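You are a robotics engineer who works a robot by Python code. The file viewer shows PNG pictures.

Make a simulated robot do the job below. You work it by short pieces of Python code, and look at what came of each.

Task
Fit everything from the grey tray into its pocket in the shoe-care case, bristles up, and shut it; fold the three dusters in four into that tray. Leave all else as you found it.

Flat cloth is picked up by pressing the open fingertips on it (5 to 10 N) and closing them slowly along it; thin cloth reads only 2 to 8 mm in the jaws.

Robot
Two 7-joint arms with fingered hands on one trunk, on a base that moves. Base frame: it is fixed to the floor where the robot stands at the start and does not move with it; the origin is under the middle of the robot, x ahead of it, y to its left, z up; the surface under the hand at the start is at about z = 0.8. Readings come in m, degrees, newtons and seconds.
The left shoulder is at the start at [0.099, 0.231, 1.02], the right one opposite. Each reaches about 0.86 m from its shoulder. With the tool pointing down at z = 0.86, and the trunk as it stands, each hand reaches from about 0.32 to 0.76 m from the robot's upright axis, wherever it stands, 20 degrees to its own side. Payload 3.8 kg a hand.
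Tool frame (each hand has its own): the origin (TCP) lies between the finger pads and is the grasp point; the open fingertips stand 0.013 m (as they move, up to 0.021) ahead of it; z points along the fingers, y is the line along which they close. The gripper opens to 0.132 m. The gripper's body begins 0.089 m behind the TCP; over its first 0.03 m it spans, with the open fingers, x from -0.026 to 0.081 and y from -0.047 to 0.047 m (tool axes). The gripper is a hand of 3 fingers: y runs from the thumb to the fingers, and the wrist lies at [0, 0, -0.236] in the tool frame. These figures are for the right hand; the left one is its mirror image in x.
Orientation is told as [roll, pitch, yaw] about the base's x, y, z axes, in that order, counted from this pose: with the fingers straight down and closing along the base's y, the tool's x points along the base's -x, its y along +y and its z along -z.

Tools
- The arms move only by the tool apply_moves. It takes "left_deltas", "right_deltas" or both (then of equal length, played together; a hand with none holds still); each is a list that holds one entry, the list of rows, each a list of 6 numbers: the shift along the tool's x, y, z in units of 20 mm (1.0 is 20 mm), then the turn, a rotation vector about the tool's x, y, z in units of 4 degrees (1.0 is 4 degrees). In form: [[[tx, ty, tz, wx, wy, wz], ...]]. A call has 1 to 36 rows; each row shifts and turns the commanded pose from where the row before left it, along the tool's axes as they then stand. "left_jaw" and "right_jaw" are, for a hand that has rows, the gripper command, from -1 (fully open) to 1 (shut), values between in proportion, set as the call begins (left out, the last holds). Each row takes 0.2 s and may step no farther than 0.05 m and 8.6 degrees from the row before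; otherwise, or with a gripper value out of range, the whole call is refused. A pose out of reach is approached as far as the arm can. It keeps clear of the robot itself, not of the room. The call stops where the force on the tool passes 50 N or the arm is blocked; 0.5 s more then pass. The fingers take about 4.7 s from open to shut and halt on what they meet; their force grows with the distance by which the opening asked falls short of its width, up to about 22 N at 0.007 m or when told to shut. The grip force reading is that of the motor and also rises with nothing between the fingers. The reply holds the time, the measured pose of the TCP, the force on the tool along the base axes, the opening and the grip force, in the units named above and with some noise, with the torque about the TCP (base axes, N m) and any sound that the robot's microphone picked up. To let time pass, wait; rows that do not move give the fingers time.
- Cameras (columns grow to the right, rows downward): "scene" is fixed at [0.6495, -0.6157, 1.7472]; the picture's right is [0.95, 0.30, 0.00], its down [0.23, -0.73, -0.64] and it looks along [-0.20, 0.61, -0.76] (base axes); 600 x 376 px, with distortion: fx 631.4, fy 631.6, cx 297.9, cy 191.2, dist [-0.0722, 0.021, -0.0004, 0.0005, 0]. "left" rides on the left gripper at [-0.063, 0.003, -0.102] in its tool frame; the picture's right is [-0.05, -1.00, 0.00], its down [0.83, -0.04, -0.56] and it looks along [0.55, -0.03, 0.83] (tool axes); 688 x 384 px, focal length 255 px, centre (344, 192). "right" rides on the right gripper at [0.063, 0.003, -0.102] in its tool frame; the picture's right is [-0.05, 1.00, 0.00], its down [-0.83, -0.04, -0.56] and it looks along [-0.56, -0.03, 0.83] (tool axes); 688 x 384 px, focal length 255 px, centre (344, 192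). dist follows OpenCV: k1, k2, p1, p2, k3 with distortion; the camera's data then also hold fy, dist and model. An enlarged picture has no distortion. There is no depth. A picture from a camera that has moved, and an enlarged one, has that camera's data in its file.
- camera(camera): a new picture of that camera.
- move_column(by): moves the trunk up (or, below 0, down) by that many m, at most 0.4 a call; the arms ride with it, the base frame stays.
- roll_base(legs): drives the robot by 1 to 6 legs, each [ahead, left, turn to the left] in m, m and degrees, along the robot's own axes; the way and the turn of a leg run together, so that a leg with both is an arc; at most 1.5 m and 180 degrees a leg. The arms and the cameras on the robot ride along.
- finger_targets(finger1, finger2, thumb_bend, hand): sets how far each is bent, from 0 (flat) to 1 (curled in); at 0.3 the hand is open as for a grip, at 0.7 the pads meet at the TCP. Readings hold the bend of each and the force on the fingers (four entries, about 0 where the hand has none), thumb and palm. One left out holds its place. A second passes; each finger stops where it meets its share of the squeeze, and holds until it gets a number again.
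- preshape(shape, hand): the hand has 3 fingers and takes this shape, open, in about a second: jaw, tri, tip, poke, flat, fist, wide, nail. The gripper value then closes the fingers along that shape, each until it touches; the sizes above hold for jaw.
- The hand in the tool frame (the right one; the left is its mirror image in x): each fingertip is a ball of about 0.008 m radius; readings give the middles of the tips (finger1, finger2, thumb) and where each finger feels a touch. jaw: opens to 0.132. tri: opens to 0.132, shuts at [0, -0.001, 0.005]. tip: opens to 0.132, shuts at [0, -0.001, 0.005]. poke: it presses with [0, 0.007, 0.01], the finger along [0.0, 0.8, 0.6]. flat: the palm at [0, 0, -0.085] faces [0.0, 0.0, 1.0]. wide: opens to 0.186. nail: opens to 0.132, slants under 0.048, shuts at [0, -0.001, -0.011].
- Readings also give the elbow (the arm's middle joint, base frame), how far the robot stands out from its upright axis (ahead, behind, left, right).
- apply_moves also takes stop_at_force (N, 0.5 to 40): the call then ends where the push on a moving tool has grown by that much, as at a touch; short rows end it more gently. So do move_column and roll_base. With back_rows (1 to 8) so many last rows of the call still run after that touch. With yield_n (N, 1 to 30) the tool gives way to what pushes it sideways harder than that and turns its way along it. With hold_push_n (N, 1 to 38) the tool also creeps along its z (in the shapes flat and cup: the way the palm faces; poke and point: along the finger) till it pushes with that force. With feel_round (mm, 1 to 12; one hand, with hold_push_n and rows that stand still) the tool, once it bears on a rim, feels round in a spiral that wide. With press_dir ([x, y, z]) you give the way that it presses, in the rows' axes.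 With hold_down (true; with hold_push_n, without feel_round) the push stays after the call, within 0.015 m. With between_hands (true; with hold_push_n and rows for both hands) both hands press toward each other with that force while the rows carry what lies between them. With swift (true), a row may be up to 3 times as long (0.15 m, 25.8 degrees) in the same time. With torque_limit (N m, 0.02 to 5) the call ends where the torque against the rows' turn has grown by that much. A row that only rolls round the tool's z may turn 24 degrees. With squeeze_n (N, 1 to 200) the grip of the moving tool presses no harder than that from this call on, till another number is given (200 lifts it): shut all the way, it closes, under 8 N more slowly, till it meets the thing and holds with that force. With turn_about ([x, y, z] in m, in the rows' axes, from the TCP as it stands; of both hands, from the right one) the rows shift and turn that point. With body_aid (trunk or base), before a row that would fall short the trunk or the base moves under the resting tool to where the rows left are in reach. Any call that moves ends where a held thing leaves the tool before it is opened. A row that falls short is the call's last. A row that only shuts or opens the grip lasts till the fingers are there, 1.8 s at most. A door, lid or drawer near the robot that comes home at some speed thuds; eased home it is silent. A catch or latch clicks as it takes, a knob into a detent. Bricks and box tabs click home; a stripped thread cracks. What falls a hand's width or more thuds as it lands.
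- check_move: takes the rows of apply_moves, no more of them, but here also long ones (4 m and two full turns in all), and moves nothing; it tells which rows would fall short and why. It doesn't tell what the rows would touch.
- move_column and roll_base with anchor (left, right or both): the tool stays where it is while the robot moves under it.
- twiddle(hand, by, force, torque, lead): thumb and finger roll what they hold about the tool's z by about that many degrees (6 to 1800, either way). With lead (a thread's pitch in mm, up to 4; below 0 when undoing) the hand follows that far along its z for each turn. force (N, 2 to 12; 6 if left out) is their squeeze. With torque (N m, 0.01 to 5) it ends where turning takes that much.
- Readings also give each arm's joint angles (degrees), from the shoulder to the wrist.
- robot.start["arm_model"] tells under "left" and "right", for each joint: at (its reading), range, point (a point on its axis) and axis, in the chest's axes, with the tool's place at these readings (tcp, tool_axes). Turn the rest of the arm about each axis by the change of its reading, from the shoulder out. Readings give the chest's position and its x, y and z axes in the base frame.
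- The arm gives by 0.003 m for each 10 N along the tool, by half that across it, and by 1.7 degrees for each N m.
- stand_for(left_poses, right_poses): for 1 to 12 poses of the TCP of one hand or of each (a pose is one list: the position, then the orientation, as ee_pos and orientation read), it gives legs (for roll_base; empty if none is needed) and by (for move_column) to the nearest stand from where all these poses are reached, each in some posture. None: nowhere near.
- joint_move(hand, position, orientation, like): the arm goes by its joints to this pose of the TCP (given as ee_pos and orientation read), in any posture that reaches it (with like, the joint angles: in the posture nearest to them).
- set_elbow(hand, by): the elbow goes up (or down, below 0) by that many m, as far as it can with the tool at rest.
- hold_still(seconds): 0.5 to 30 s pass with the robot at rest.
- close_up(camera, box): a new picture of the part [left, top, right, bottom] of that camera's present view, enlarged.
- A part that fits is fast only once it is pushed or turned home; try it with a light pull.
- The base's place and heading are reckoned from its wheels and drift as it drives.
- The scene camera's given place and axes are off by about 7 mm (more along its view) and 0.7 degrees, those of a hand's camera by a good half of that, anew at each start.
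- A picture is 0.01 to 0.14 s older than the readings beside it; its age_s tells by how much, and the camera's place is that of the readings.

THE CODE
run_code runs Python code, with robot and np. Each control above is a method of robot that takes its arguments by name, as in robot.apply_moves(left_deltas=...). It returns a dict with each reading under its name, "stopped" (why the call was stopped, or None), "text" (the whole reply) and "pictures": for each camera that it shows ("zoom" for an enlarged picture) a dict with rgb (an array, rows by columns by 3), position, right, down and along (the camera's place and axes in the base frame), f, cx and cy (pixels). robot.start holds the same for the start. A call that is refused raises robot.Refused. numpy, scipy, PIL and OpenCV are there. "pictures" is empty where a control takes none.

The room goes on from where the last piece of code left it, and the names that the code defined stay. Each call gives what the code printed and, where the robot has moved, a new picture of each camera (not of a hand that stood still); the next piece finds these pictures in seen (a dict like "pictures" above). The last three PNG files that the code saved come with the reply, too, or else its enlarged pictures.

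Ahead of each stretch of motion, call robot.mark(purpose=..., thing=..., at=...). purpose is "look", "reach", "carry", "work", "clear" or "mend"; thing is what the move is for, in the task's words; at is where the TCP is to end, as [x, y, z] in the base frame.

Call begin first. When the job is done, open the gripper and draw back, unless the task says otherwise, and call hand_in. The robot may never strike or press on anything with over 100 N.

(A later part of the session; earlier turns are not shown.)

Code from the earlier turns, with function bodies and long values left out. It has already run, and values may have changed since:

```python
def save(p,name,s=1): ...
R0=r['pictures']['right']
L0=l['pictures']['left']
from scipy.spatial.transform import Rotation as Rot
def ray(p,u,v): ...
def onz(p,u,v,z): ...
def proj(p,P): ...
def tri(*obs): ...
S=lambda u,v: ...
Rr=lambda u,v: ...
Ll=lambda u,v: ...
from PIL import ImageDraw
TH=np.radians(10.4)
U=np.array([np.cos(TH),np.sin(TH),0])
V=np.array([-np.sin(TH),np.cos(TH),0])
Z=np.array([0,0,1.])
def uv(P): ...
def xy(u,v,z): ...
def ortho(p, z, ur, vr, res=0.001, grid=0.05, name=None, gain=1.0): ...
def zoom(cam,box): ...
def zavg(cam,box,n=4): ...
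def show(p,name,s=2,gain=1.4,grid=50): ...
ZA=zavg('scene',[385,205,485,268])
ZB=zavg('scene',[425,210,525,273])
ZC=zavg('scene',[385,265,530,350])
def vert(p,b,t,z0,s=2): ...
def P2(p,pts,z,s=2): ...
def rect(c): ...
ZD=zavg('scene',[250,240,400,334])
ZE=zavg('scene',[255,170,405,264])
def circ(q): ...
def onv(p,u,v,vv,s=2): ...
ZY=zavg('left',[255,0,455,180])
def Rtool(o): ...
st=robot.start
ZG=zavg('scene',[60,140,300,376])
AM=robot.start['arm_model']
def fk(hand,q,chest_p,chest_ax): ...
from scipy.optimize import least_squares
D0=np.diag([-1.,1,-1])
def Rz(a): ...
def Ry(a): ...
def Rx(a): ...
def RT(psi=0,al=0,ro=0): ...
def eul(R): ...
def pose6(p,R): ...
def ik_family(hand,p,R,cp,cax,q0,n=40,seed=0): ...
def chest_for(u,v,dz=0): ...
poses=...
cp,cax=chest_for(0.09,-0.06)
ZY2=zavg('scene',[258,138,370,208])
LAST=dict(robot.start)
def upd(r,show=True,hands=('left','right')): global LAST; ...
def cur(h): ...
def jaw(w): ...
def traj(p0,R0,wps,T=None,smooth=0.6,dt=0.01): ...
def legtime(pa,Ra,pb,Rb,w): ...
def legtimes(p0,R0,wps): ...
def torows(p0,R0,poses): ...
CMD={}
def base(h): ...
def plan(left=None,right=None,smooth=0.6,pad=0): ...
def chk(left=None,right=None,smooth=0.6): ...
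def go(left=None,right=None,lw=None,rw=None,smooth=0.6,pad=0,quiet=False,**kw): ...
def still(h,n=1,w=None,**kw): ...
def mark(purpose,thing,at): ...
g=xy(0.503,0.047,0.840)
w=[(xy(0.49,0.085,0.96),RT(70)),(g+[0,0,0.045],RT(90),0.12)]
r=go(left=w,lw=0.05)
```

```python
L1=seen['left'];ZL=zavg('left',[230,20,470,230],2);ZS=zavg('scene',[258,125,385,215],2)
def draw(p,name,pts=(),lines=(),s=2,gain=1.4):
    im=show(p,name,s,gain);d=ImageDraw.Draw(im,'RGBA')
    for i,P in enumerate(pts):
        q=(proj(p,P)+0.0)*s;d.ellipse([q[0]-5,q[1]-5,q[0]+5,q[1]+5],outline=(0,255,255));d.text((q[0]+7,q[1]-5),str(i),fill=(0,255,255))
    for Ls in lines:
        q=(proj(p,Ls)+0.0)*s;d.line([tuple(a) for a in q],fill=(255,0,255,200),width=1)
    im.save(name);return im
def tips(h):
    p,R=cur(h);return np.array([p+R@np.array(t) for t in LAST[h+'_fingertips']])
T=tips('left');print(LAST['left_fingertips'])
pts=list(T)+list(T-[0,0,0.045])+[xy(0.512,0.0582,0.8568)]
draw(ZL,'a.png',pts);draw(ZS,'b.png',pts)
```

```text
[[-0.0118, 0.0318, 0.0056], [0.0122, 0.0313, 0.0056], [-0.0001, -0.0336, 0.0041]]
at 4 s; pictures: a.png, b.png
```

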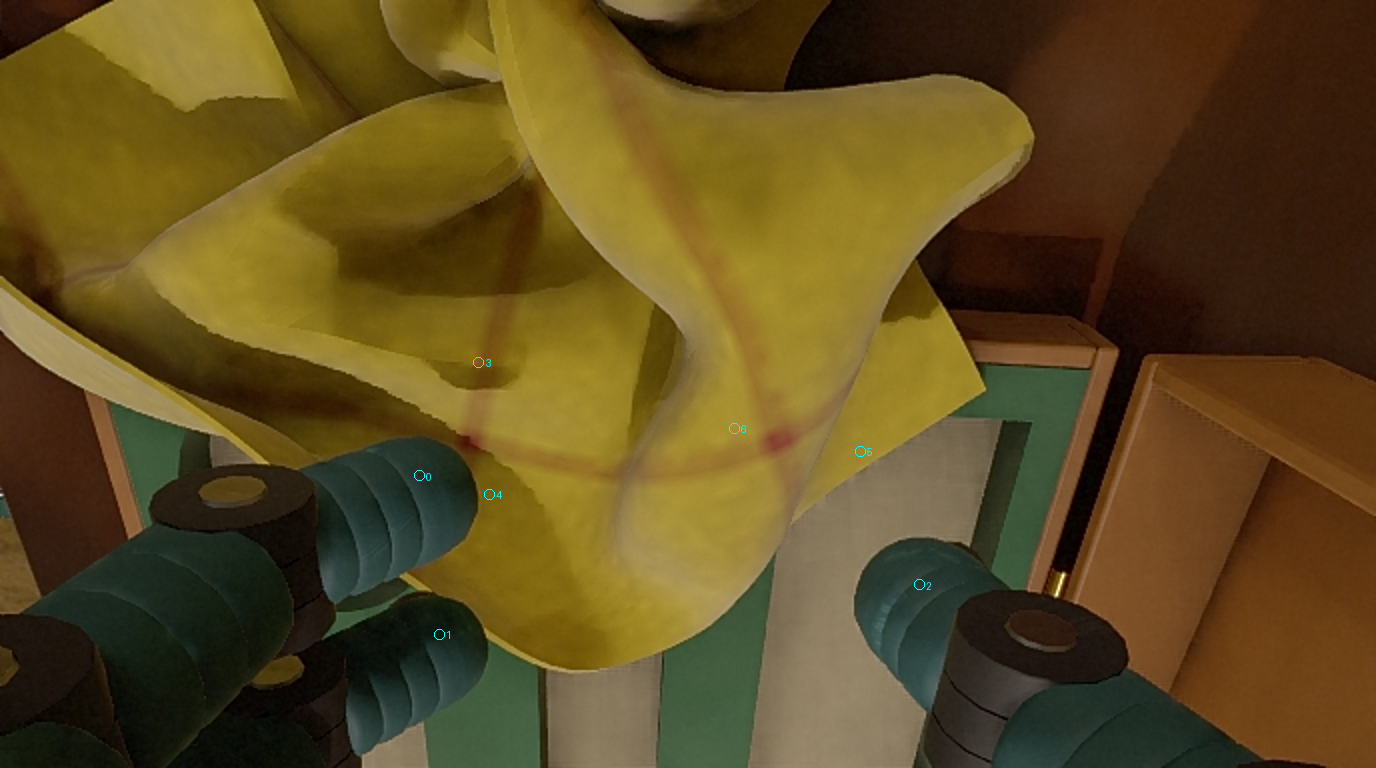

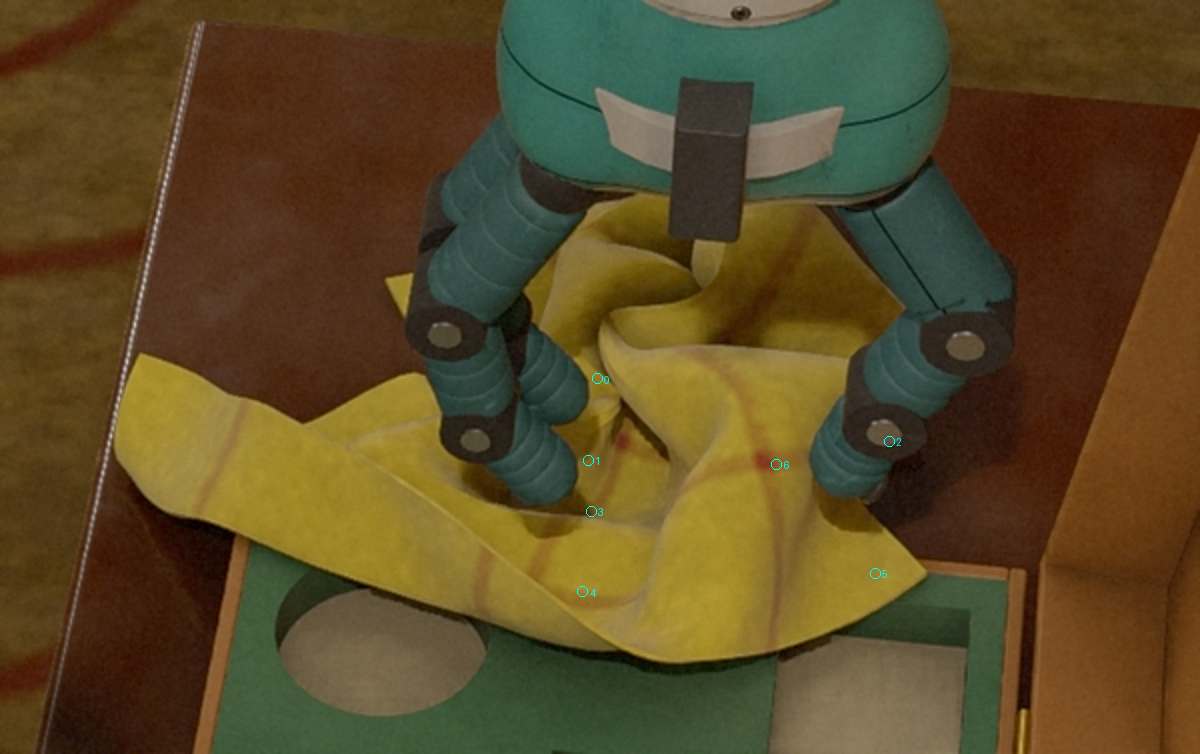

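```python
X,e=tri((ZY,1083/2.5,200/2.5),(ZL,777/2,441/2));print('cross1',uv(X),e)
X,e=tri((ZY,1140/2.5,468/2.5),(ZL,470/2,442/2));print('cross2',uv(X),e)
X,e=tri((L0,1075/2,62/2),(L1,340,268));print('sb pocket far right',uv(X),e)
X,e=tri((L0,1207/2,244/2),(L1,231,343));print('case near right',uv(X),e)
X,e=tri((ZY,897/2.5,920/2.5),(L1,94,25));print('A',uv(X),e)
print('D',uv(onz(ZL,986/2,390/2,0.821)),'case corner',uv(onz(ZL,1118/2,348/2,0.819)))
```

```text
cross1 [0.5165 0.0604 0.8675] [0.0006, 0.0006]
cross2 [0.4667 0.0426 0.8305] [0.0012, 0.0012]
sb pocket far right [ 0.5041 -0.0835  0.828 ] [0.002, 0.002]
case near right [ 0.4093 -0.1527  0.8634] [0.0043, 0.0043]
A [0.359  0.1001 0.8156] [0.0, 0.0]
D [0.561  0.0541 0.821 ] case corner [0.5837 0.0624 0.819 ]
at 4 s; pictures: none, as the robot has not moved
```

```python
g=xy(0.508,0.049,0.849)
mark('reach','yellow duster',g)
r=go(left=[(g,RT(90),0.06)],smooth=0.4)
r=still('left',1,w=0.0,squeeze_n=10)
print(LAST['left_fingertips'])
```

```text
t=5.6 stopped=None
  left uv [0.5081 0.049  0.8487] ro/al/psi [-0.1 -0.  90.1] F [0.3, 0.1, -0.1] w 0.0487 gf 0.1 ff [0.0, 0.0, 0.0, 0.0, 0.1, 0.0] elb [0.414 0.326 1.149] q [ 145   67 -104  110  -69   76   77]
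  TEXT: left joints allow a turn about the tool's z of: [250.0, -110.0]
t=8.3 stopped=None
  left uv [0.5083 0.0489 0.8492] ro/al/psi [-0.1  0.  90. ] F [0.1, 0.1, 0.1] w 0.0 gf 10.7 ff [0.0, 0.0, 0.0, 0.0, 0.1, 0.0] elb [0.414 0.326 1.149] q [ 145   67 -104  110  -68   76   77]
  TEXT: left joints allow a turn about the tool's z of: [250.0, -110.0]
[[-0.0116, 0.0097, 0.006], [0.012, 0.0083, 0.0076], [0.0, -0.0082, 0.0052]]
at 8 s; pictures: scene, left
```

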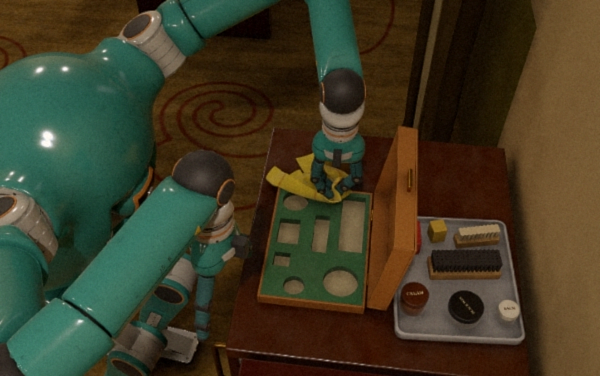

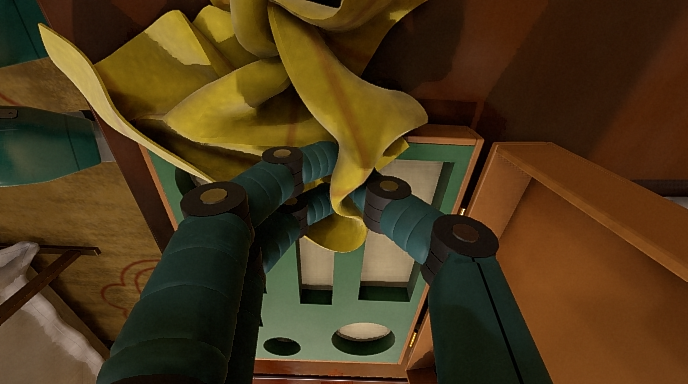

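```python
e=xy(0.585,0.150,0.838)
mark('carry','yellow duster',e)
r=go(left=[(xy(0.515,0.075,0.862),None,0.06),(xy(0.54,0.132,0.858),None,0.07),(e,None,0.07)])
ZS=zavg('scene',[258,105,400,215],2);show(ZS,'a.png')
```

```text
t=11.6 stopped=None
  left uv [0.5859 0.1503 0.838 ] ro/al/psi [-0.1 -0.1 90. ] F [0.0, 0.0, 0.0] w 0.0 gf 10.1 ff [0.0, 0.0, 0.0, 0.0, 0.0, 0.0] elb [0.396 0.377 1.125] q [ 140   76 -106   98  -70   78   56]
  TEXT: left joints allow a turn about the tool's z of: [230.0, -120.0]
at 12 s; pictures: scene, left, a.png
```

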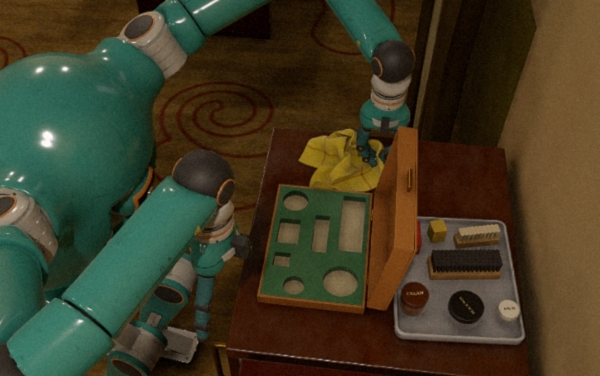

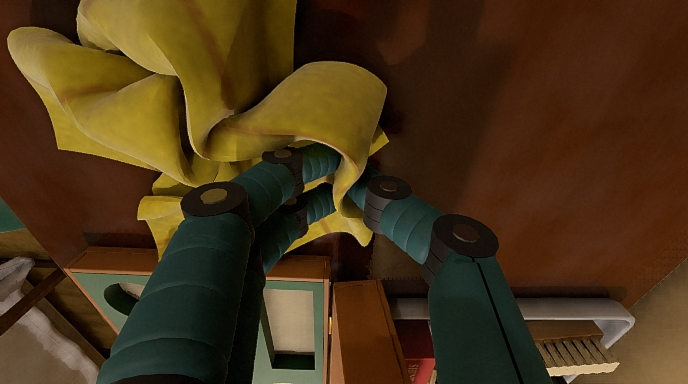

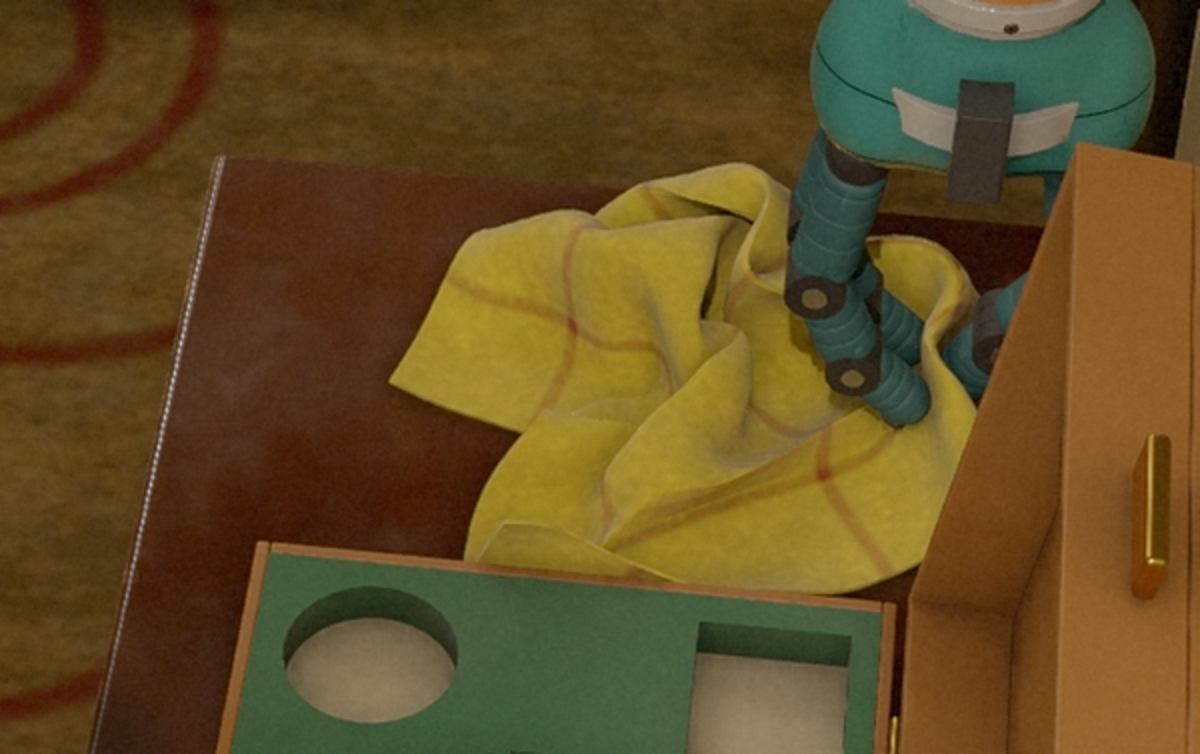

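```python
e=xy(0.632,0.166,0.830)
mark('carry','yellow duster',e)
r=go(left=[(e,None,0.06)],smooth=0.4)
up=xy(0.56,0.17,1.04)
mark('clear','yellow duster',up)
r=still('left',1,w=0.04)
r=go(left=[(e+[0,0,0.07],None,0.1),(up,RT(45),0.16)])
ZS=zavg('scene',[258,105,440,235],2);show(ZS,'a.png')
```

```text
t=13.3 stopped=None
  left uv [0.6324 0.1656 0.8298] ro/al/psi [ 0.1  0.  90. ] F [-0.2, 0.0, -0.1] w 0.0 gf 10.2 ff [0.1, 0.0, 0.1, 0.0, 0.1, 0.0] elb [0.411 0.36  1.116] q [ 138   73 -107   86  -69   78   46]
  TEXT: left joints allow a turn about the tool's z of: [220.0, -130.0]
t=14.3 stopped=None
  left uv [0.6324 0.1657 0.8296] ro/al/psi [ 0.   0.  90.1] F [-0.1, 0.0, -0.1] w 0.0399 gf 0.0 ff [0.0, 0.1, 0.1, 0.1, 0.0, 0.0] elb [0.411 0.36  1.116] q [ 138   73 -107   86  -69   78   47]
  TEXT: left joints allow a turn about the tool's z of: [220.0, -130.0]
t=17.2 stopped=None
  left uv [0.5601 0.1703 1.0392] ro/al/psi [ 0.1  0.2 44.9] F [0.2, 0.0, -0.3] w 0.0399 gf 0.1 ff [0.0, 0.0, 0.0, 0.0, 0.0, 0.1] elb [0.367 0.377 1.178] q [155  78 -95  86 -62 107   7]
  TEXT: left joints allow a turn about the tool's z of: [180.0, -170.0]
at 17 s; pictures: scene, left, a.png
```

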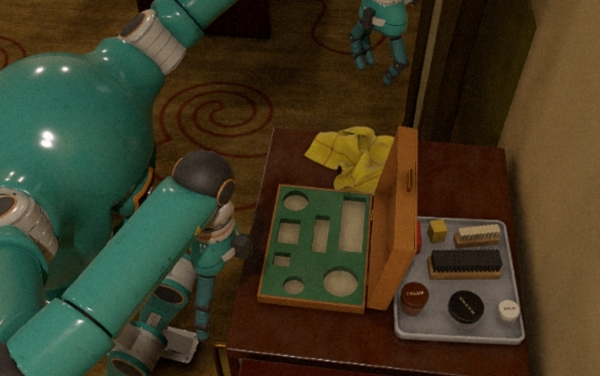

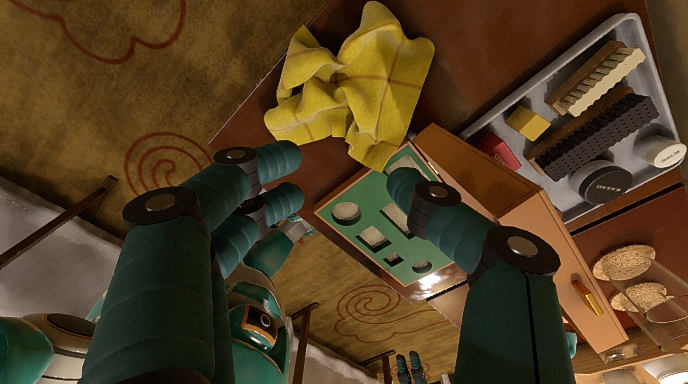

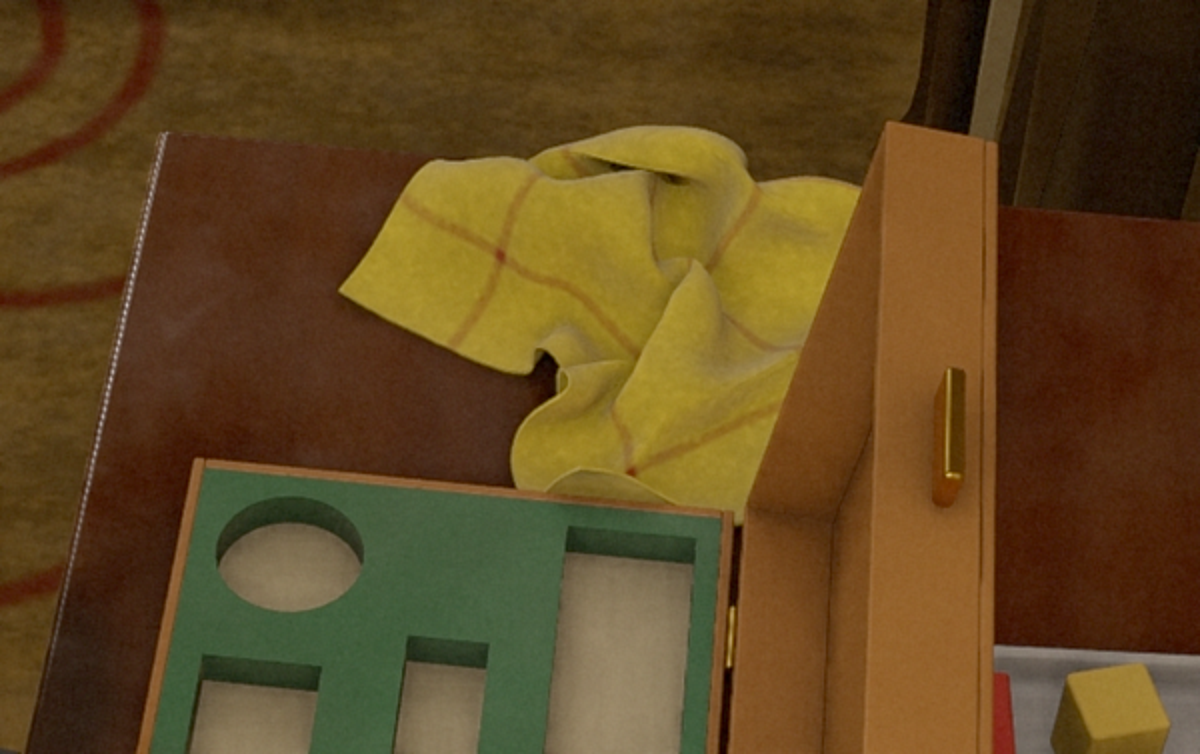

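```python
L2=seen['left']
ZL2=zavg('left',[250,0,470,200],2);show(ZL2,'a.png',s=2)
ZL3=zavg('left',[455,0,688,230],2);show(ZL3,'b.png',s=2.2)
ZL4=zavg('left',[300,130,480,310],2);show(ZL4,'c.png',s=2)
```

```text
at 17 s; pictures: a.png, b.png, c.png
```

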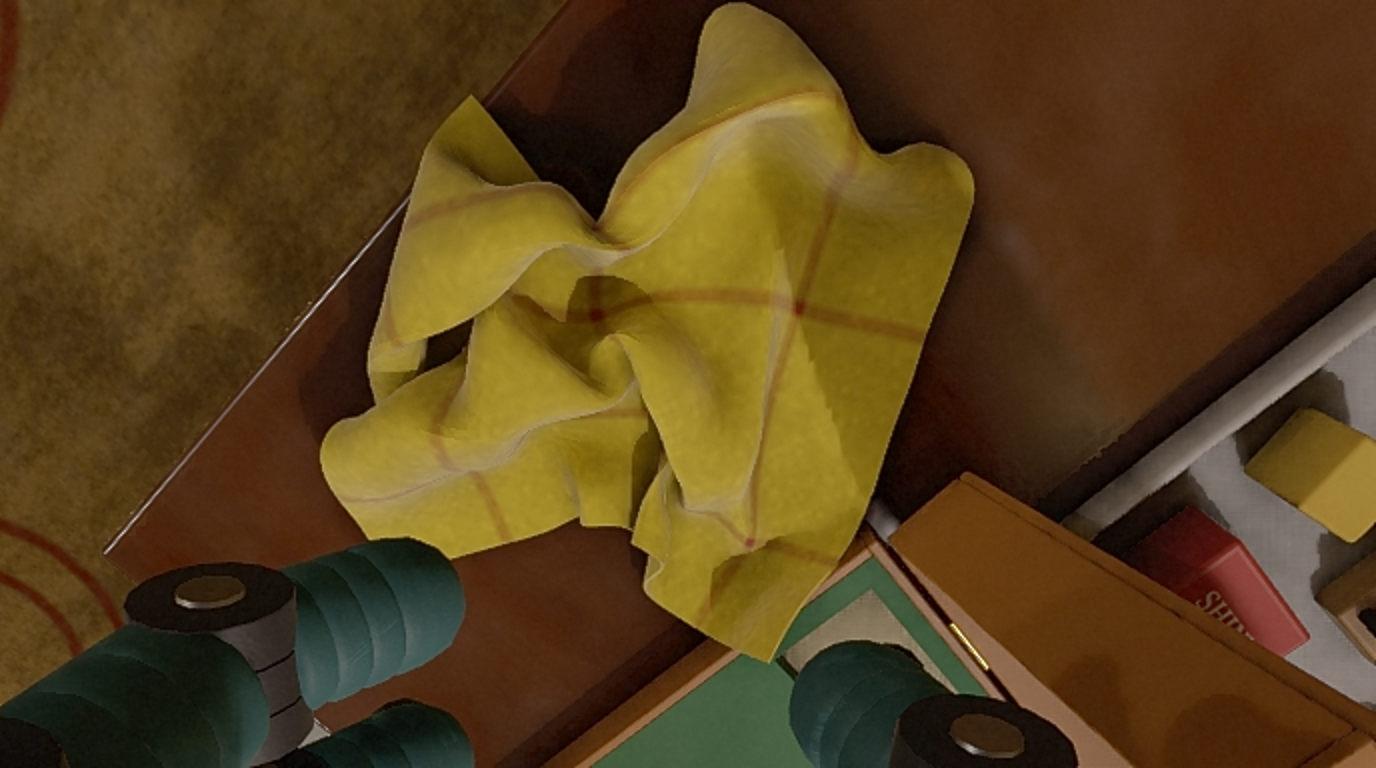

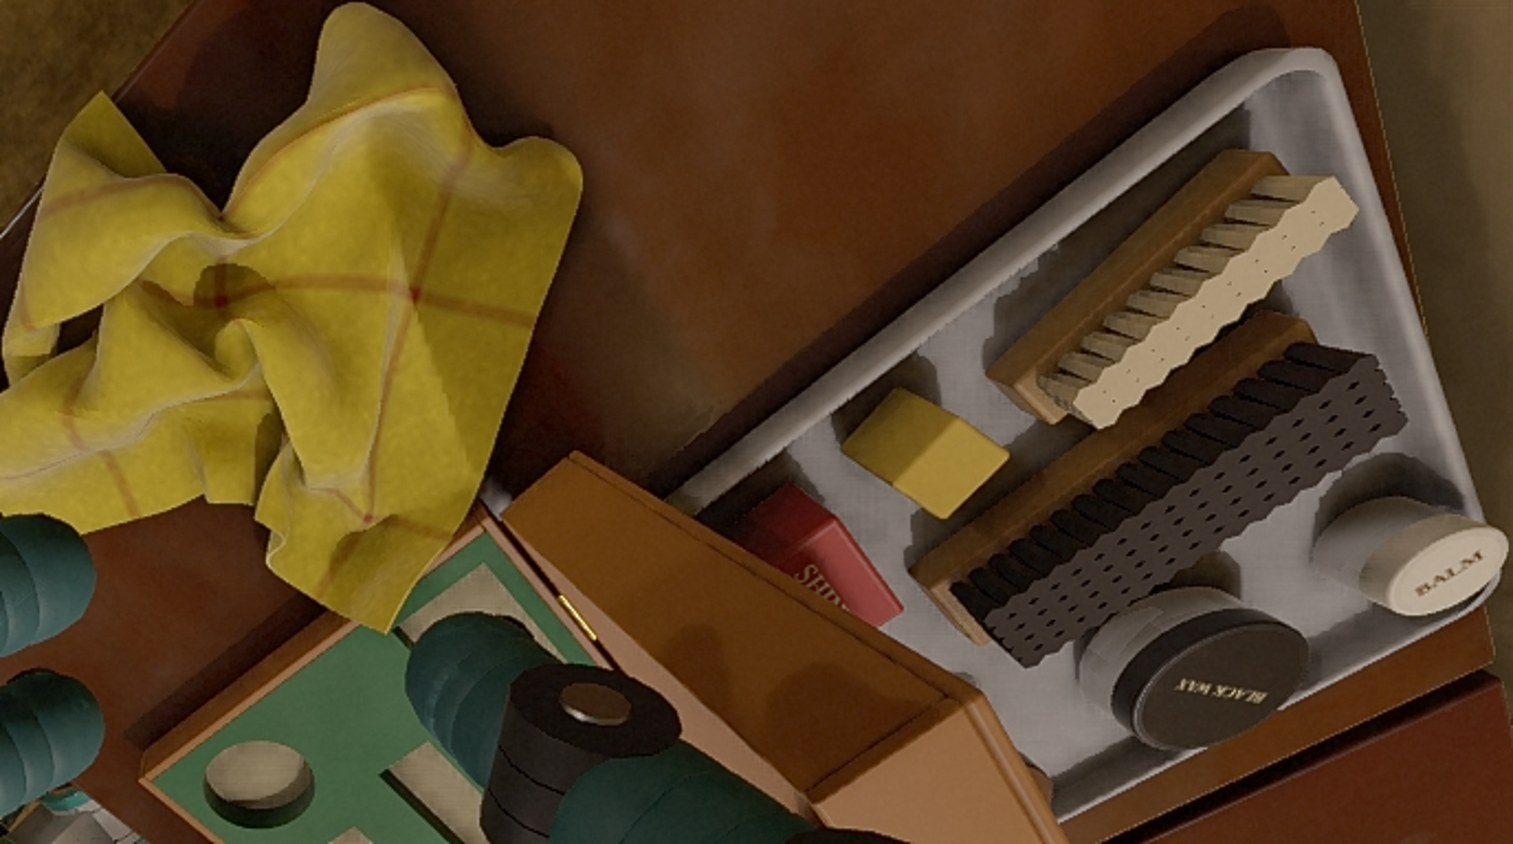

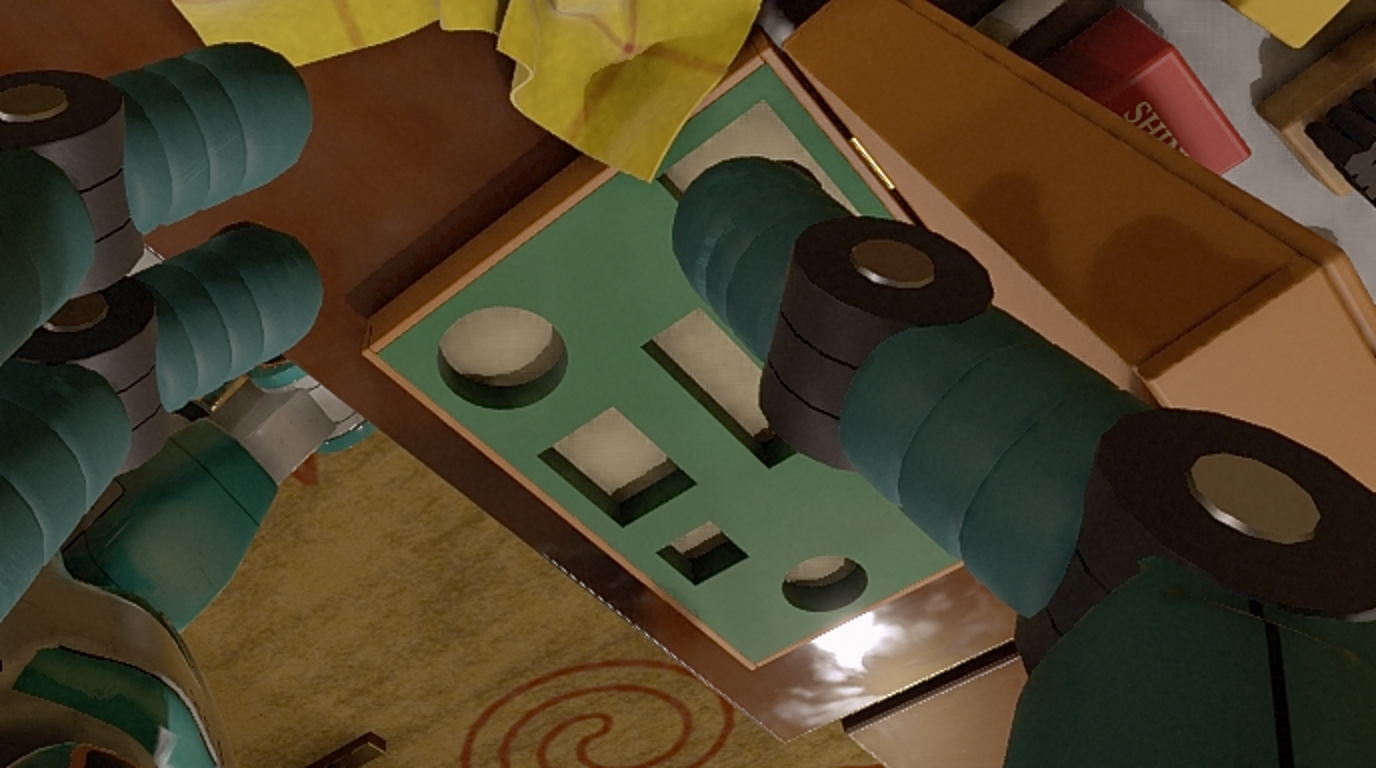

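```python
print('A',uv(tri((ZL2,772/2,662/2),(ZS,582/2,468/2))[0]))
def drive_to(u,v,head=None,**kw):
    x,y,h=LAST['robot x, y, heading'];head=np.degrees(TH) if head is None else head
    d=xy(u,v,0)-[x,y,0];t=head-h
    b=Rz(-(h+t/2))@d
    if abs(t)>1e-3: b=b*(np.radians(t)/2)/np.sin(np.radians(t)/2)
    r=robot.roll_base(legs=[[float(b[0]),float(b[1]),float(t)]],**kw);CMD.clear();upd(r)
    print('base',uv(list(r['robot x, y, heading'][:2])+[0]),r['robot x, y, heading'][2],'chest',uv(r['chest position']));return r
mark('reach','black wax tin in the grey tray',xy(0.744,-0.169,0.836))
r=drive_to(0.115,-0.05)
```

```text
A [0.5229 0.0576 0.8422]
t=23.1 stopped=stopped in leg 1: the robot was blocked (the scanner: something stands in the base's way); the commanded pose is now the measured one
  left uv [0.6331 0.2192 1.0397] ro/al/psi [ 0.1  0.1 54.9] F [0.3, -0.1, 0.0] w 0.0399 gf 0.0 ff [0.0, 0.0, 0.0, 0.0, 0.1, 0.0] elb [0.408 0.39  1.178] q [155  78 -95  86 -62 107   7]
  right uv [ 0.5079 -0.2301  0.9462] ro/al/psi [-0.2  0.4 -0.7] F [0.2, -0.1, 0.0] w 0.1319 gf 0.0 ff [0.0, 0.0, 0.1, 0.1, 0.0, 0.0] elb [ 0.404 -0.505  1.135] q [139  81 -76 123 119 -97 -15]
  TEXT: stops so far: 1 | stopped in leg 1: the robot was blocked (the scanner: something stands in the base's way); the commanded pose is now the measured one
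base [ 0.11   -0.0458  0.    ] 10.1 chest [ 0.1647 -0.0447  1.0043]
at 23 s; pictures: scene, right, left
```

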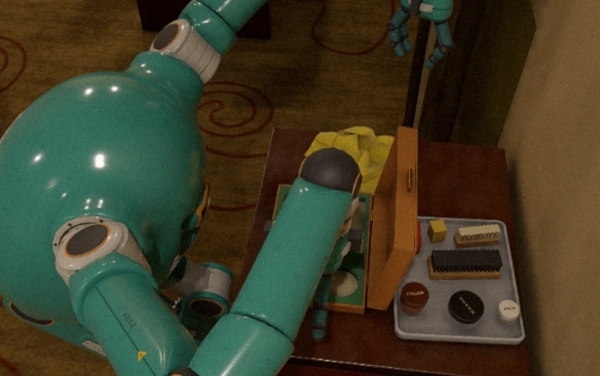

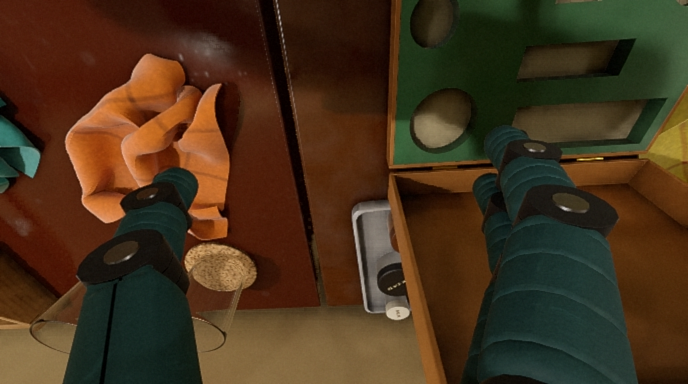

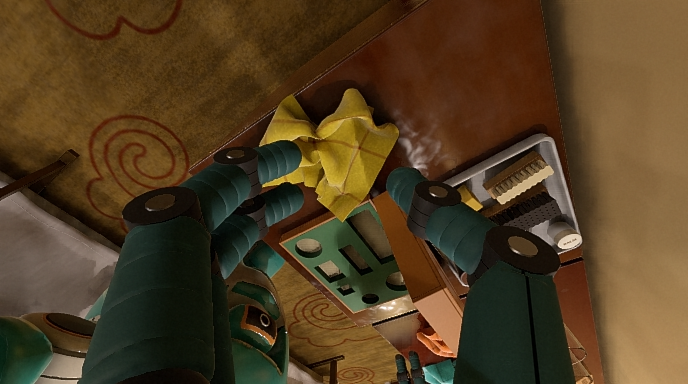

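```python
from scipy.ndimage import map_coordinates,gaussian_filter
ZFOAM=0.818;ZFLOOR=0.8048
POCK=dict(yellow=('r',0.4193,-0.1047,0.0288,0.0288),red=('r',0.4233,-0.0421,0.0386,0.0546),sb=('r',0.482,-0.0402,0.0268,0.0834),lb=('r',0.5374,-0.010,0.043,0.127),
          balm=('c',0.4476,-0.1553,0.0369),wax=('c',0.5263,-0.1371,0.061),cream=('c',0.4263,0.0304,0.0489))
def outline(pk,n=40):
    if pk[0]=='c':
        a=np.linspace(0,2*np.pi,n,endpoint=False);N=np.c_[np.cos(a),np.sin(a)];return np.array(pk[1:3])+N*pk[3]/2,N
    c=np.array(pk[1:3]);h=np.array(pk[3:5])/2;P=[];N=[]
    for ax in (0,1):
        for sg in (1,-1):
            for t in np.linspace(-0.85,0.85,max(6,int(h[1-ax]*2/0.004))):
                q=np.zeros(2);q[ax]=sg*h[ax];q[1-ax]=t*h[1-ax];nn=np.zeros(2);nn[ax]=sg;P.append(c+q);N.append(nn)
    return np.array(P),np.array(N)
def inside(pk,q,m=0.0007):
    d=q-np.array(pk[1:3])
    return (np.linalg.norm(d,axis=1)<pk[3]/2-m) if pk[0]=='c' else (np.abs(d)<np.array(pk[3:5])/2-m).all(1)
MUV=np.array([U,V,Z]).T
C0=np.array([0.48,-0.06,ZFOAM])
def c2w(x,P):
    P=np.atleast_2d(P);return (Rot.from_rotvec(x[3:6]).apply(P-C0)+C0+x[:3])@MUV.T
def w2c(x,P):
    P=np.atleast_2d(P)@MUV;return Rot.from_rotvec(x[3:6]).inv().apply(P-C0-x[:3])+C0
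def green(p):
    a=gaussian_filter(np.asarray(p['rgb'],float),(0.8,0.8,0));return (a[...,1]-a[...,0])/(a[...,1]+a[...,0]+12)
def fit_case(pics,x0=None,names=None,wins=(0.008,0.004,0.002,0.0012),tilt=0.007,verbose=True):
    x=np.zeros(6) if x0 is None else np.array(x0,float);Gs=[green(p) for p in pics]
    for win in wins:
        obs=[]
        for p,G in zip(pics,Gs):
            cam=w2c(x,p['position'])[0];PP=[];NN=[]
            for k,pk in POCK.items():
                if names and k not in names: continue
                P,N=outline(pk)
                top=np.c_[P,np.full(len(P),ZFOAM)];bot=np.c_[P,np.full(len(P),ZFLOOR)]
                ok=inside(pk,(cam+(top-cam)*((ZFLOOR-cam[2])/(ZFOAM-cam[2])))[:,:2]);PP.append(top[ok]);NN.append(N[ok])
                ok=inside(pk,(cam+(bot-cam)*((ZFOAM-cam[2])/(ZFLOOR-cam[2])))[:,:2]);PP.append(bot[ok]);NN.append(N[ok])
            PP=np.vstack(PP);NN=np.c_[np.vstack(NN),np.zeros(len(PP))]
            s=np.linspace(-win-0.001,win+0.001,61);H,W=G.shape
            Q=proj(p,c2w(x,(PP[:,None]+s[None,:,None]*NN[:,None]).reshape(-1,3))).reshape(len(PP),len(s),2)
            ok=(Q[...,0].min(1)>1)&(Q[...,0].max(1)<W-2)&(Q[...,1].min(1)>1)&(Q[...,1].max(1)<H-2)&((c2w(x,PP)-p['position'])@p['along']>0.02)
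            pr=map_coordinates(G,[Q[...,1]-0.5,Q[...,0]-0.5],order=1,mode='nearest');g=np.gradient(pr,axis=1)
            for i in np.where(ok)[0]:
                j=np.argmax(g[i,2:-2])+2;k=max(2,int(0.001/(s[1]-s[0])));lo=pr[i,max(0,j-k)];hi=pr[i,min(60,j+k)]
                if hi-lo<0.08 or lo>0.03 or lo<-0.17 or hi<0.06: continue
                a,b=max(0,j-k),min(61,j+k+1);wg=np.clip(g[i,a:b],0,None)**2;sj=(s[a:b]*wg).sum()/wg.sum()
                q=proj(p,c2w(x,PP[i]+sj*NN[i]));t=proj(p,c2w(x,PP[i]+sj*NN[i]+1e-4*np.cross(Z,NN[i])))-q;t/=np.linalg.norm(t)
                sc=p['f']/np.linalg.norm(c2w(x,PP[i])[0]-p['position'])
                obs.append((id(p),PP[i],q,np.array([-t[1],t[0]])/sc))
        grp=[(p,np.array([o[1] for o in obs if o[0]==id(p)]),np.array([o[2] for o in obs if o[0]==id(p)]),np.array([o[3] for o in obs if o[0]==id(p)])) for p in pics]
        grp=[g for g in grp if len(g[1])>2]
        def res(x): return np.r_[np.concatenate([((proj(p,c2w(x,P))-q)*n).sum(1) for p,P,q,n in grp])/0.0003,x[3:5]/tilt]
        sol=least_squares(res,x,loss='cauchy',f_scale=max(1,win/0.002));x=sol.x
    r=sol.fun[:-2]*0.3
    if verbose: print('case fit: d(mm)',np.round(x[:3]*1e3,1),'rot(deg)',np.round(np.degrees(x[3:]),2),'n',len(r),'inl',(abs(r)<0.5).sum(),'med mm',round(float(np.median(abs(r))),2))
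    return x
def case_lines(x,z=None):
    Ls=[]
    for k,pk in POCK.items():
        if pk[0]=='c': P=outline(pk,48)[0]
        else: P=np.array(pk[1:3])+np.array([[1,1],[1,-1],[-1,-1],[-1,1]])*np.array(pk[3:5])/2
        P=np.r_[P,P[:1]];Ls.append(c2w(x,np.c_[P,np.full(len(P),ZFOAM if z is None else z)]))
    return Ls
xs=fit_case([ZD,ZE])
R3=robot.camera(camera='right')['pictures']['right'];ZR=zavg('right',[380,0,688,172],2)
xr=fit_case([ZR],[0.008,0,0.005,0,0,0])
ZLc=zavg('left',[265,190,425,320],2);xl=fit_case([ZLc],[0.008,0,0.005,0,0,0])
xl0=fit_case([L0],[0.008,0,0.005,0,0,0]);xl2=fit_case([ZL4],[0.008,0,0.005,0,0,0]);xr0=fit_case([R0],[0.008,0,0.005,0,0,0])
draw(ZR,'a.png',lines=case_lines(xr));draw(ZLc,'b.png',lines=case_lines(xl))
```

```text
case fit: d(mm) [-0.5  2.4 -3.7] rot(deg) [0.48 0.47 0.17] n 234 inl 176 med mm 0.15
case fit: d(mm) [ 0.3 -3.8  1. ] rot(deg) [-0.2  -0.06 -0.11] n 102 inl 86 med mm 0.15
case fit: d(mm) [ 9.6 -7.7  6.7] rot(deg) [-0.5  -0.11 -0.29] n 113 inl 82 med mm 0.31
case fit: d(mm) [ 6.9 -2.8  9.8] rot(deg) [-0.35  1.74  0.11] n 87 inl 44 med mm 0.49
case fit: d(mm) [ 8.2 -5.1  7.7] rot(deg) [-0.54  0.29  0.07] n 108 inl 84 med mm 0.16
case fit: d(mm) [19.6 -3.   2.8] rot(deg) [ 0.    0.17 -0.58] n 10 inl 7 med mm 0.16
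at 23 s; pictures: a.png, b.png
```

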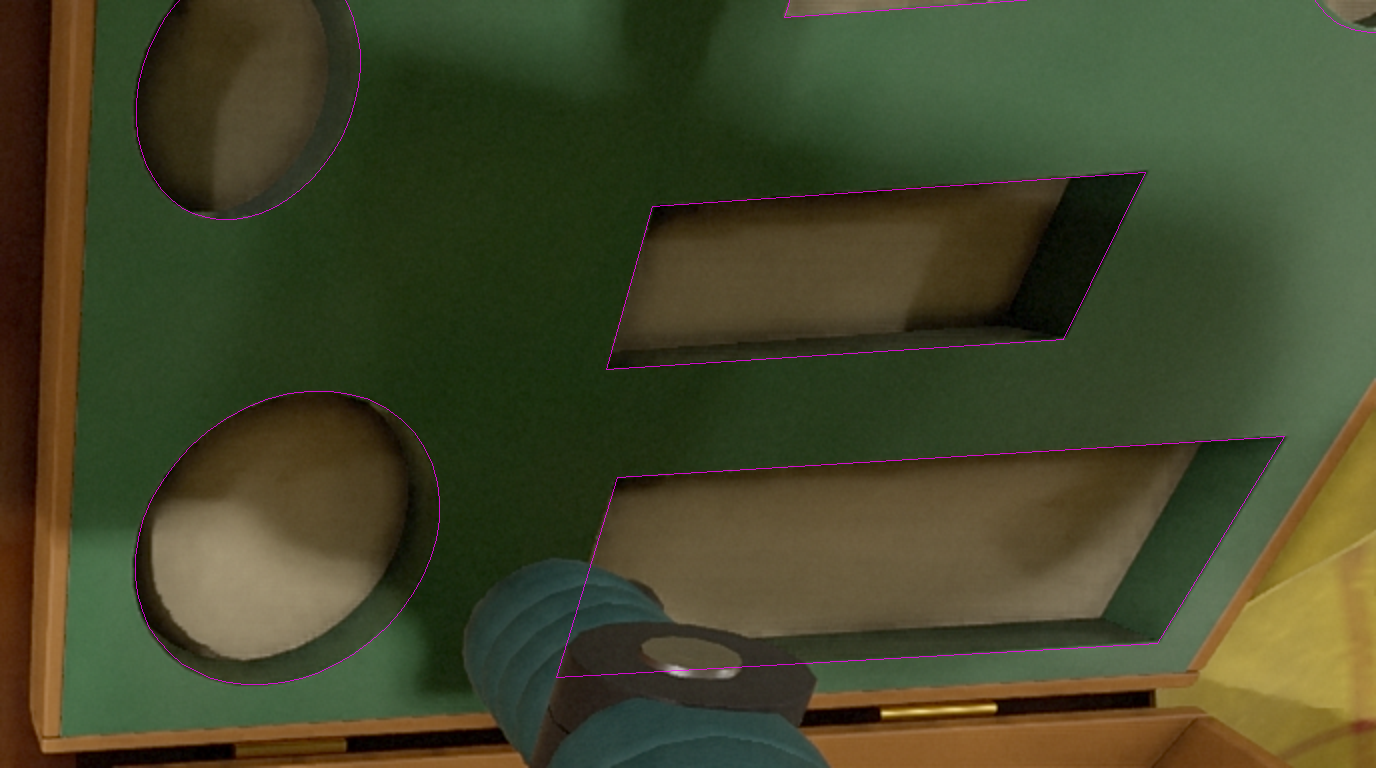

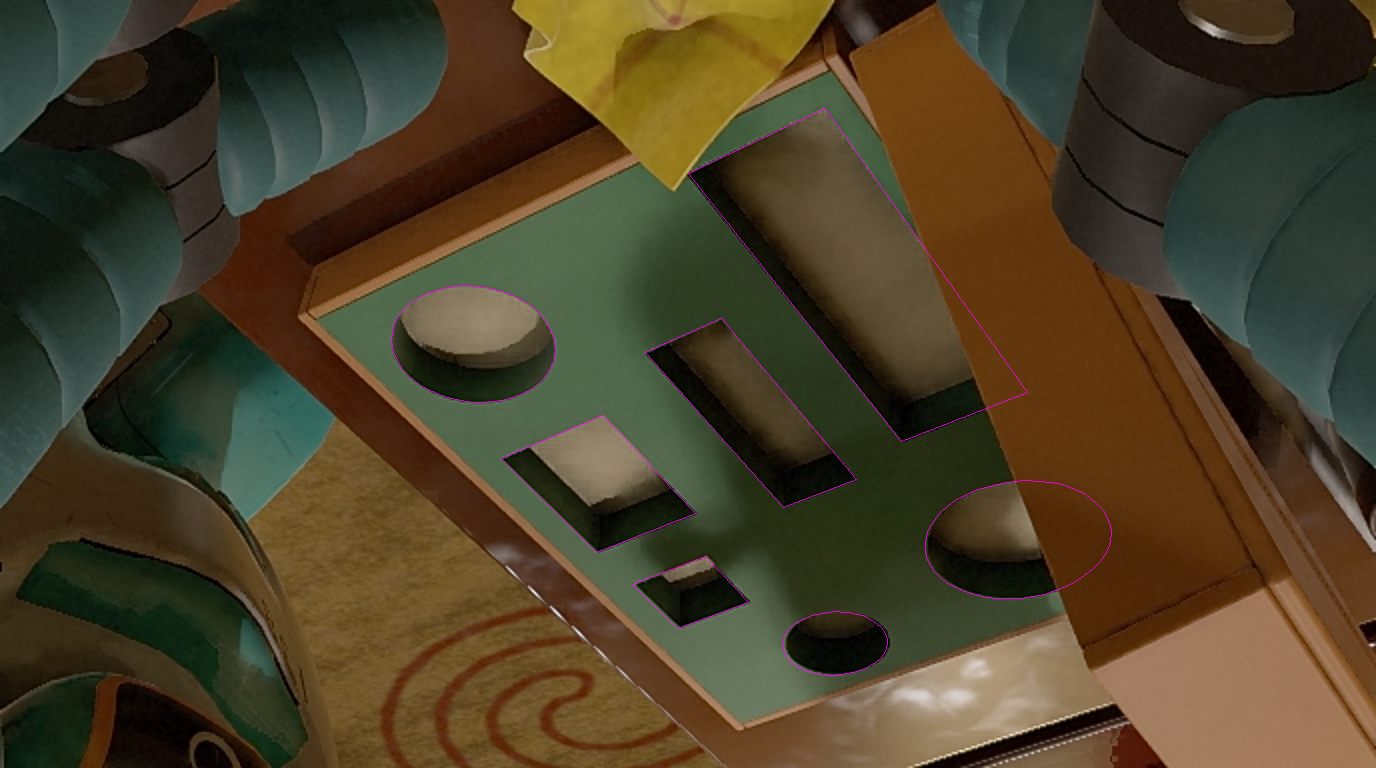

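```python
def rimfit(p,pts,s=2):
    return [(ray(p,a/s,b/s)) for a,b in pts]
# jars: top ellipse picks + bottom front picks (scene zoom)
J=dict(cream=([(131,260),(360,262),(240,162),(250,358),(165,190),(330,198)],[(230,446),(150,416),(300,420),(113,350)]),
       wax=([(524,355),(816,370),(650,233),(680,486),(560,268),(770,280)],[(665,553),(560,515),(760,518),(501,410)]),
       balm=([(939,380),(1110,392),(1010,313),(1035,462),(960,333),(1080,338)],[(1005,529),(935,500),(1055,510),(906,440)]))
for k,(t,b) in J.items():
    def res(x):
        T=P2(ZC,t,0.803+x[3]);B=P2(ZC,b,0.803)
        return np.r_[np.linalg.norm(T[:,:2]-x[:2],axis=1)-x[2],np.linalg.norm(B[:,:2]-x[:2],axis=1)-x[4],(x[2]-x[4]-0.0004)*0.5]
    s_=least_squares(res,[*P2(ZC,t,0.835).mean(0)[:2],0.02,0.03,0.02]);print(k,s_.x,np.abs(s_.fun).max())
print('rim',vert(ZC,(640,660),(652,617),0.8))
print('rim top line',P2(ZC,[(200,590),(1000,640),(92,300),(1130,560)],0.816),P2(ZB,[(100,92),(850,132),(1000,440)],0.816))
print('lb base',P2(ZC,[(363,145),(940,141)],0.803),P2(ZB,[(20,600)],0.803))
# bristle heights from the left view + scene
print('sb top corner',uv(tri((ZB,868/2,166/2),(ZL3,1335/2.2,177/2.2))[0]),'yellow top',uv(tri((ZA,747/2,298/2),(ZL3,1011/2.2,455/2.2))[0]),'lb',uv(tri((ZB,886/2,468/2),(ZL3,1375/2.2,355/2.2))[0]))
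print('glass',uv(tri((R0,642/2,672/2),(R3,241,270))[0]),uv(tri((R0,603/2,660/2),(R3,221,268))[0]),uv(onz(R3,128,327,0.92)),uv(onz(R3,128,327,0.95)))
def sd_box(P,c,h,A=None):
    d=P-c
    if A is not None: d=d@A
    q=np.abs(d)-h;return np.linalg.norm(np.maximum(q,0),axis=1)+np.minimum(q.max(1),0)
def lid_boxes(ang=98):
    a=np.radians(180-ang);d=np.array([np.cos(a),0,np.sin(a)]);n=np.array([np.sin(a),0,-np.cos(a)]);A=np.array([d,[0,1,0],n]).T;o=np.array([0.5725,-0.059,0.821])
    B=[((0.0905,0,0.032),(0.0905,0.126,0.002)),((0.179,0,0.017),(0.002,0.126,0.017)),((0.002,0,0.017),(0.002,0.126,0.017)),((0.0905,0.124,0.017),(0.0905,0.002,0.017)),((0.0905,-0.124,0.017),(0.0905,0.002,0.017)),((0.187,0,0.021),(0.007,0.021,0.003))]
    return [(o+A@np.array(c),np.array(h),A) for c,h in B]
OBST=dict(lid=lid_boxes(),wall=[(np.array([0.945,0,1.]),np.array([0.1,2,1.]),None)],glass=[(np.array([0.73,-0.42,0.87]),np.array([0.045,0.045,0.07]),None),(np.array([0.73,-0.565,0.87]),np.array([0.045,0.045,0.07]),None)])
def hand_sph(h,w,held=None):
    S_=[];m=1 if h=='right' else -1
    for z in (-0.10,-0.12):
        for y in (-0.022,0,0.022): S_.append((0,y,z,0.029))
    for z in (-0.14,-0.16,-0.18,-0.2): S_.append((0,0,z,0.037))
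    S_+= [(0,0,-0.236,0.046),(0.067*m,0,-0.108,0.018),(0.045*m,0,-0.11,0.012),(-0.034*m,0,-0.088,0.013),(-0.034*m,0,-0.108,0.013)]
    t=w/2+0.008;k=0.038+0.42*t;dd=0.5*(t+k)-0.002
    for x,sg in ((0.012,1),(-0.012,1),(0,-1)):
        for y,z,rr in ((t,0.005,0.0085),(dd,-0.017,0.0105),(k,-0.042,0.0115),((k+0.03)/2,-0.066,0.012)): S_.append((x,sg*y,z,rr))
    if held is not None: S_+=held
    return np.array(S_)
OFF=dict(left=np.array([0.0096,-0.0077,0.0067]),right=np.array([0.0003,-0.0038,0.001]))
def clear(h,poses,w,held=None,arm=True):
    S_=hand_sph(h,w,held);out={};sh=uv(fk(h,LAST[h+'_joint angles'],LAST['chest position'],LAST['chest axes'])[2][1]);el=uv(LAST[h+'_elbow'])
    for i,(p,R) in enumerate(poses):
        P=(p+S_[:,:3]@R.T)@MUV-OFF[h];rr=S_[:,3]
        for k,Bs in OBST.items():
            d=np.min([sd_box(P,*b) for b in Bs],0)-rr;j=d.argmin()
            if k not in out or d[j]<out[k][0]: out[k]=(round(float(d[j]),3),i,tuple(np.round(S_[j,:3],2).tolist()))
        if arm:
            wr=uv(p-0.236*R[:,2]);ax=wr-sh;L=np.linalg.norm(ax);ax/=L;a=(0.324**2-0.299**2+L*L)/(2*L);rad=np.sqrt(max(0.324**2-a*a,0))
            e=el-sh;e-=ax*(e@ax);e/=np.linalg.norm(e);el=sh+a*ax+rad*e+0
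            P=wr+np.linspace(0,1,12)[:,None]*(el-wr)-OFF[h];d=np.min([sd_box(P,*b) for b in OBST['lid']],0)-0.047
            if 'forearm' not in out or d.min()<out['forearm'][0]: out['forearm']=(round(float(d.min()),3),i,np.round(el,2).tolist())
            out['reach']=max(out.get('reach',0),round(float(L),3))
    return out
def pre(h,w,wd,held=None,smooth=0.6,check=True):
    B,P,rows=plan(**{h:w},smooth=smooth);print(clear(h,P[h],wd,held))
    if check: chk(**{h:w},smooth=smooth)
def W(h,u,v,z): return xy(*(np.array([u,v,z])+OFF[h]))
w=[(W('right',0.56,-0.265,0.955),RT(20)),(W('right',0.66,-0.262,0.945),RT(40)),(W('right',0.728,-0.185,0.925),RT(35)),(W('right',0.737,-0.168,0.885),RT(30),0.1)]
pre('right',w,0.08)
```

```text
cream [ 0.6515 -0.1602  0.023   0.0371  0.0223] 0.0010583865867352243
wax [ 0.7386 -0.1667  0.0292  0.0275  0.0292] 0.0007391504403904368
balm [ 0.8089 -0.165   0.017   0.0288  0.0165] 0.0007024732705327164
rim (array([ 0.7362, -0.2187,  0.8   ]), np.float64(0.0174), np.float64(0.0012))
rim top line [[ 0.6463 -0.223   0.816 ]
 [ 0.8036 -0.2138  0.816 ]
 [ 0.6231 -0.1593  0.816 ]
 [ 0.831  -0.1926  0.816 ]] [[ 0.6873  0.0237  0.816 ]
 [ 0.8043  0.0307  0.816 ]
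 [ 0.8226 -0.0264  0.816 ]]
lb base [[ 0.6813 -0.1056  0.803 ]
 [ 0.8047 -0.0888  0.803 ]] [[ 0.6765 -0.0658  0.803 ]]
sb top corner [0.802  0.0016 0.8478] yellow top [ 0.712  -0.0226  0.8449] lb [ 0.7993 -0.0576  0.8515]
glass [ 0.6899 -0.3693  0.8395] [ 0.7182 -0.4159  0.8099] [ 0.6692 -0.4443  0.92  ] [ 0.6173 -0.3939  0.95  ]
{'lid': (0.007, 7, (0.01, 0.06, -0.04)), 'wall': (0.062, 13, (0.0, 0.0, -0.24)), 'glass': (0.068, 6, (0.0, -0.05, -0.02)), 'forearm': (0.091, 13, [0.5, -0.36, 1.13]), 'reach': 0.549}
14 rows: every row is in reach
right fingertips at the last pose, as now bent (base frame): [[0.699, 0.013, 0.881], [0.717, 0.028, 0.881], [0.805, -0.093, 0.882]]
at 23 s; pictures: scene
```

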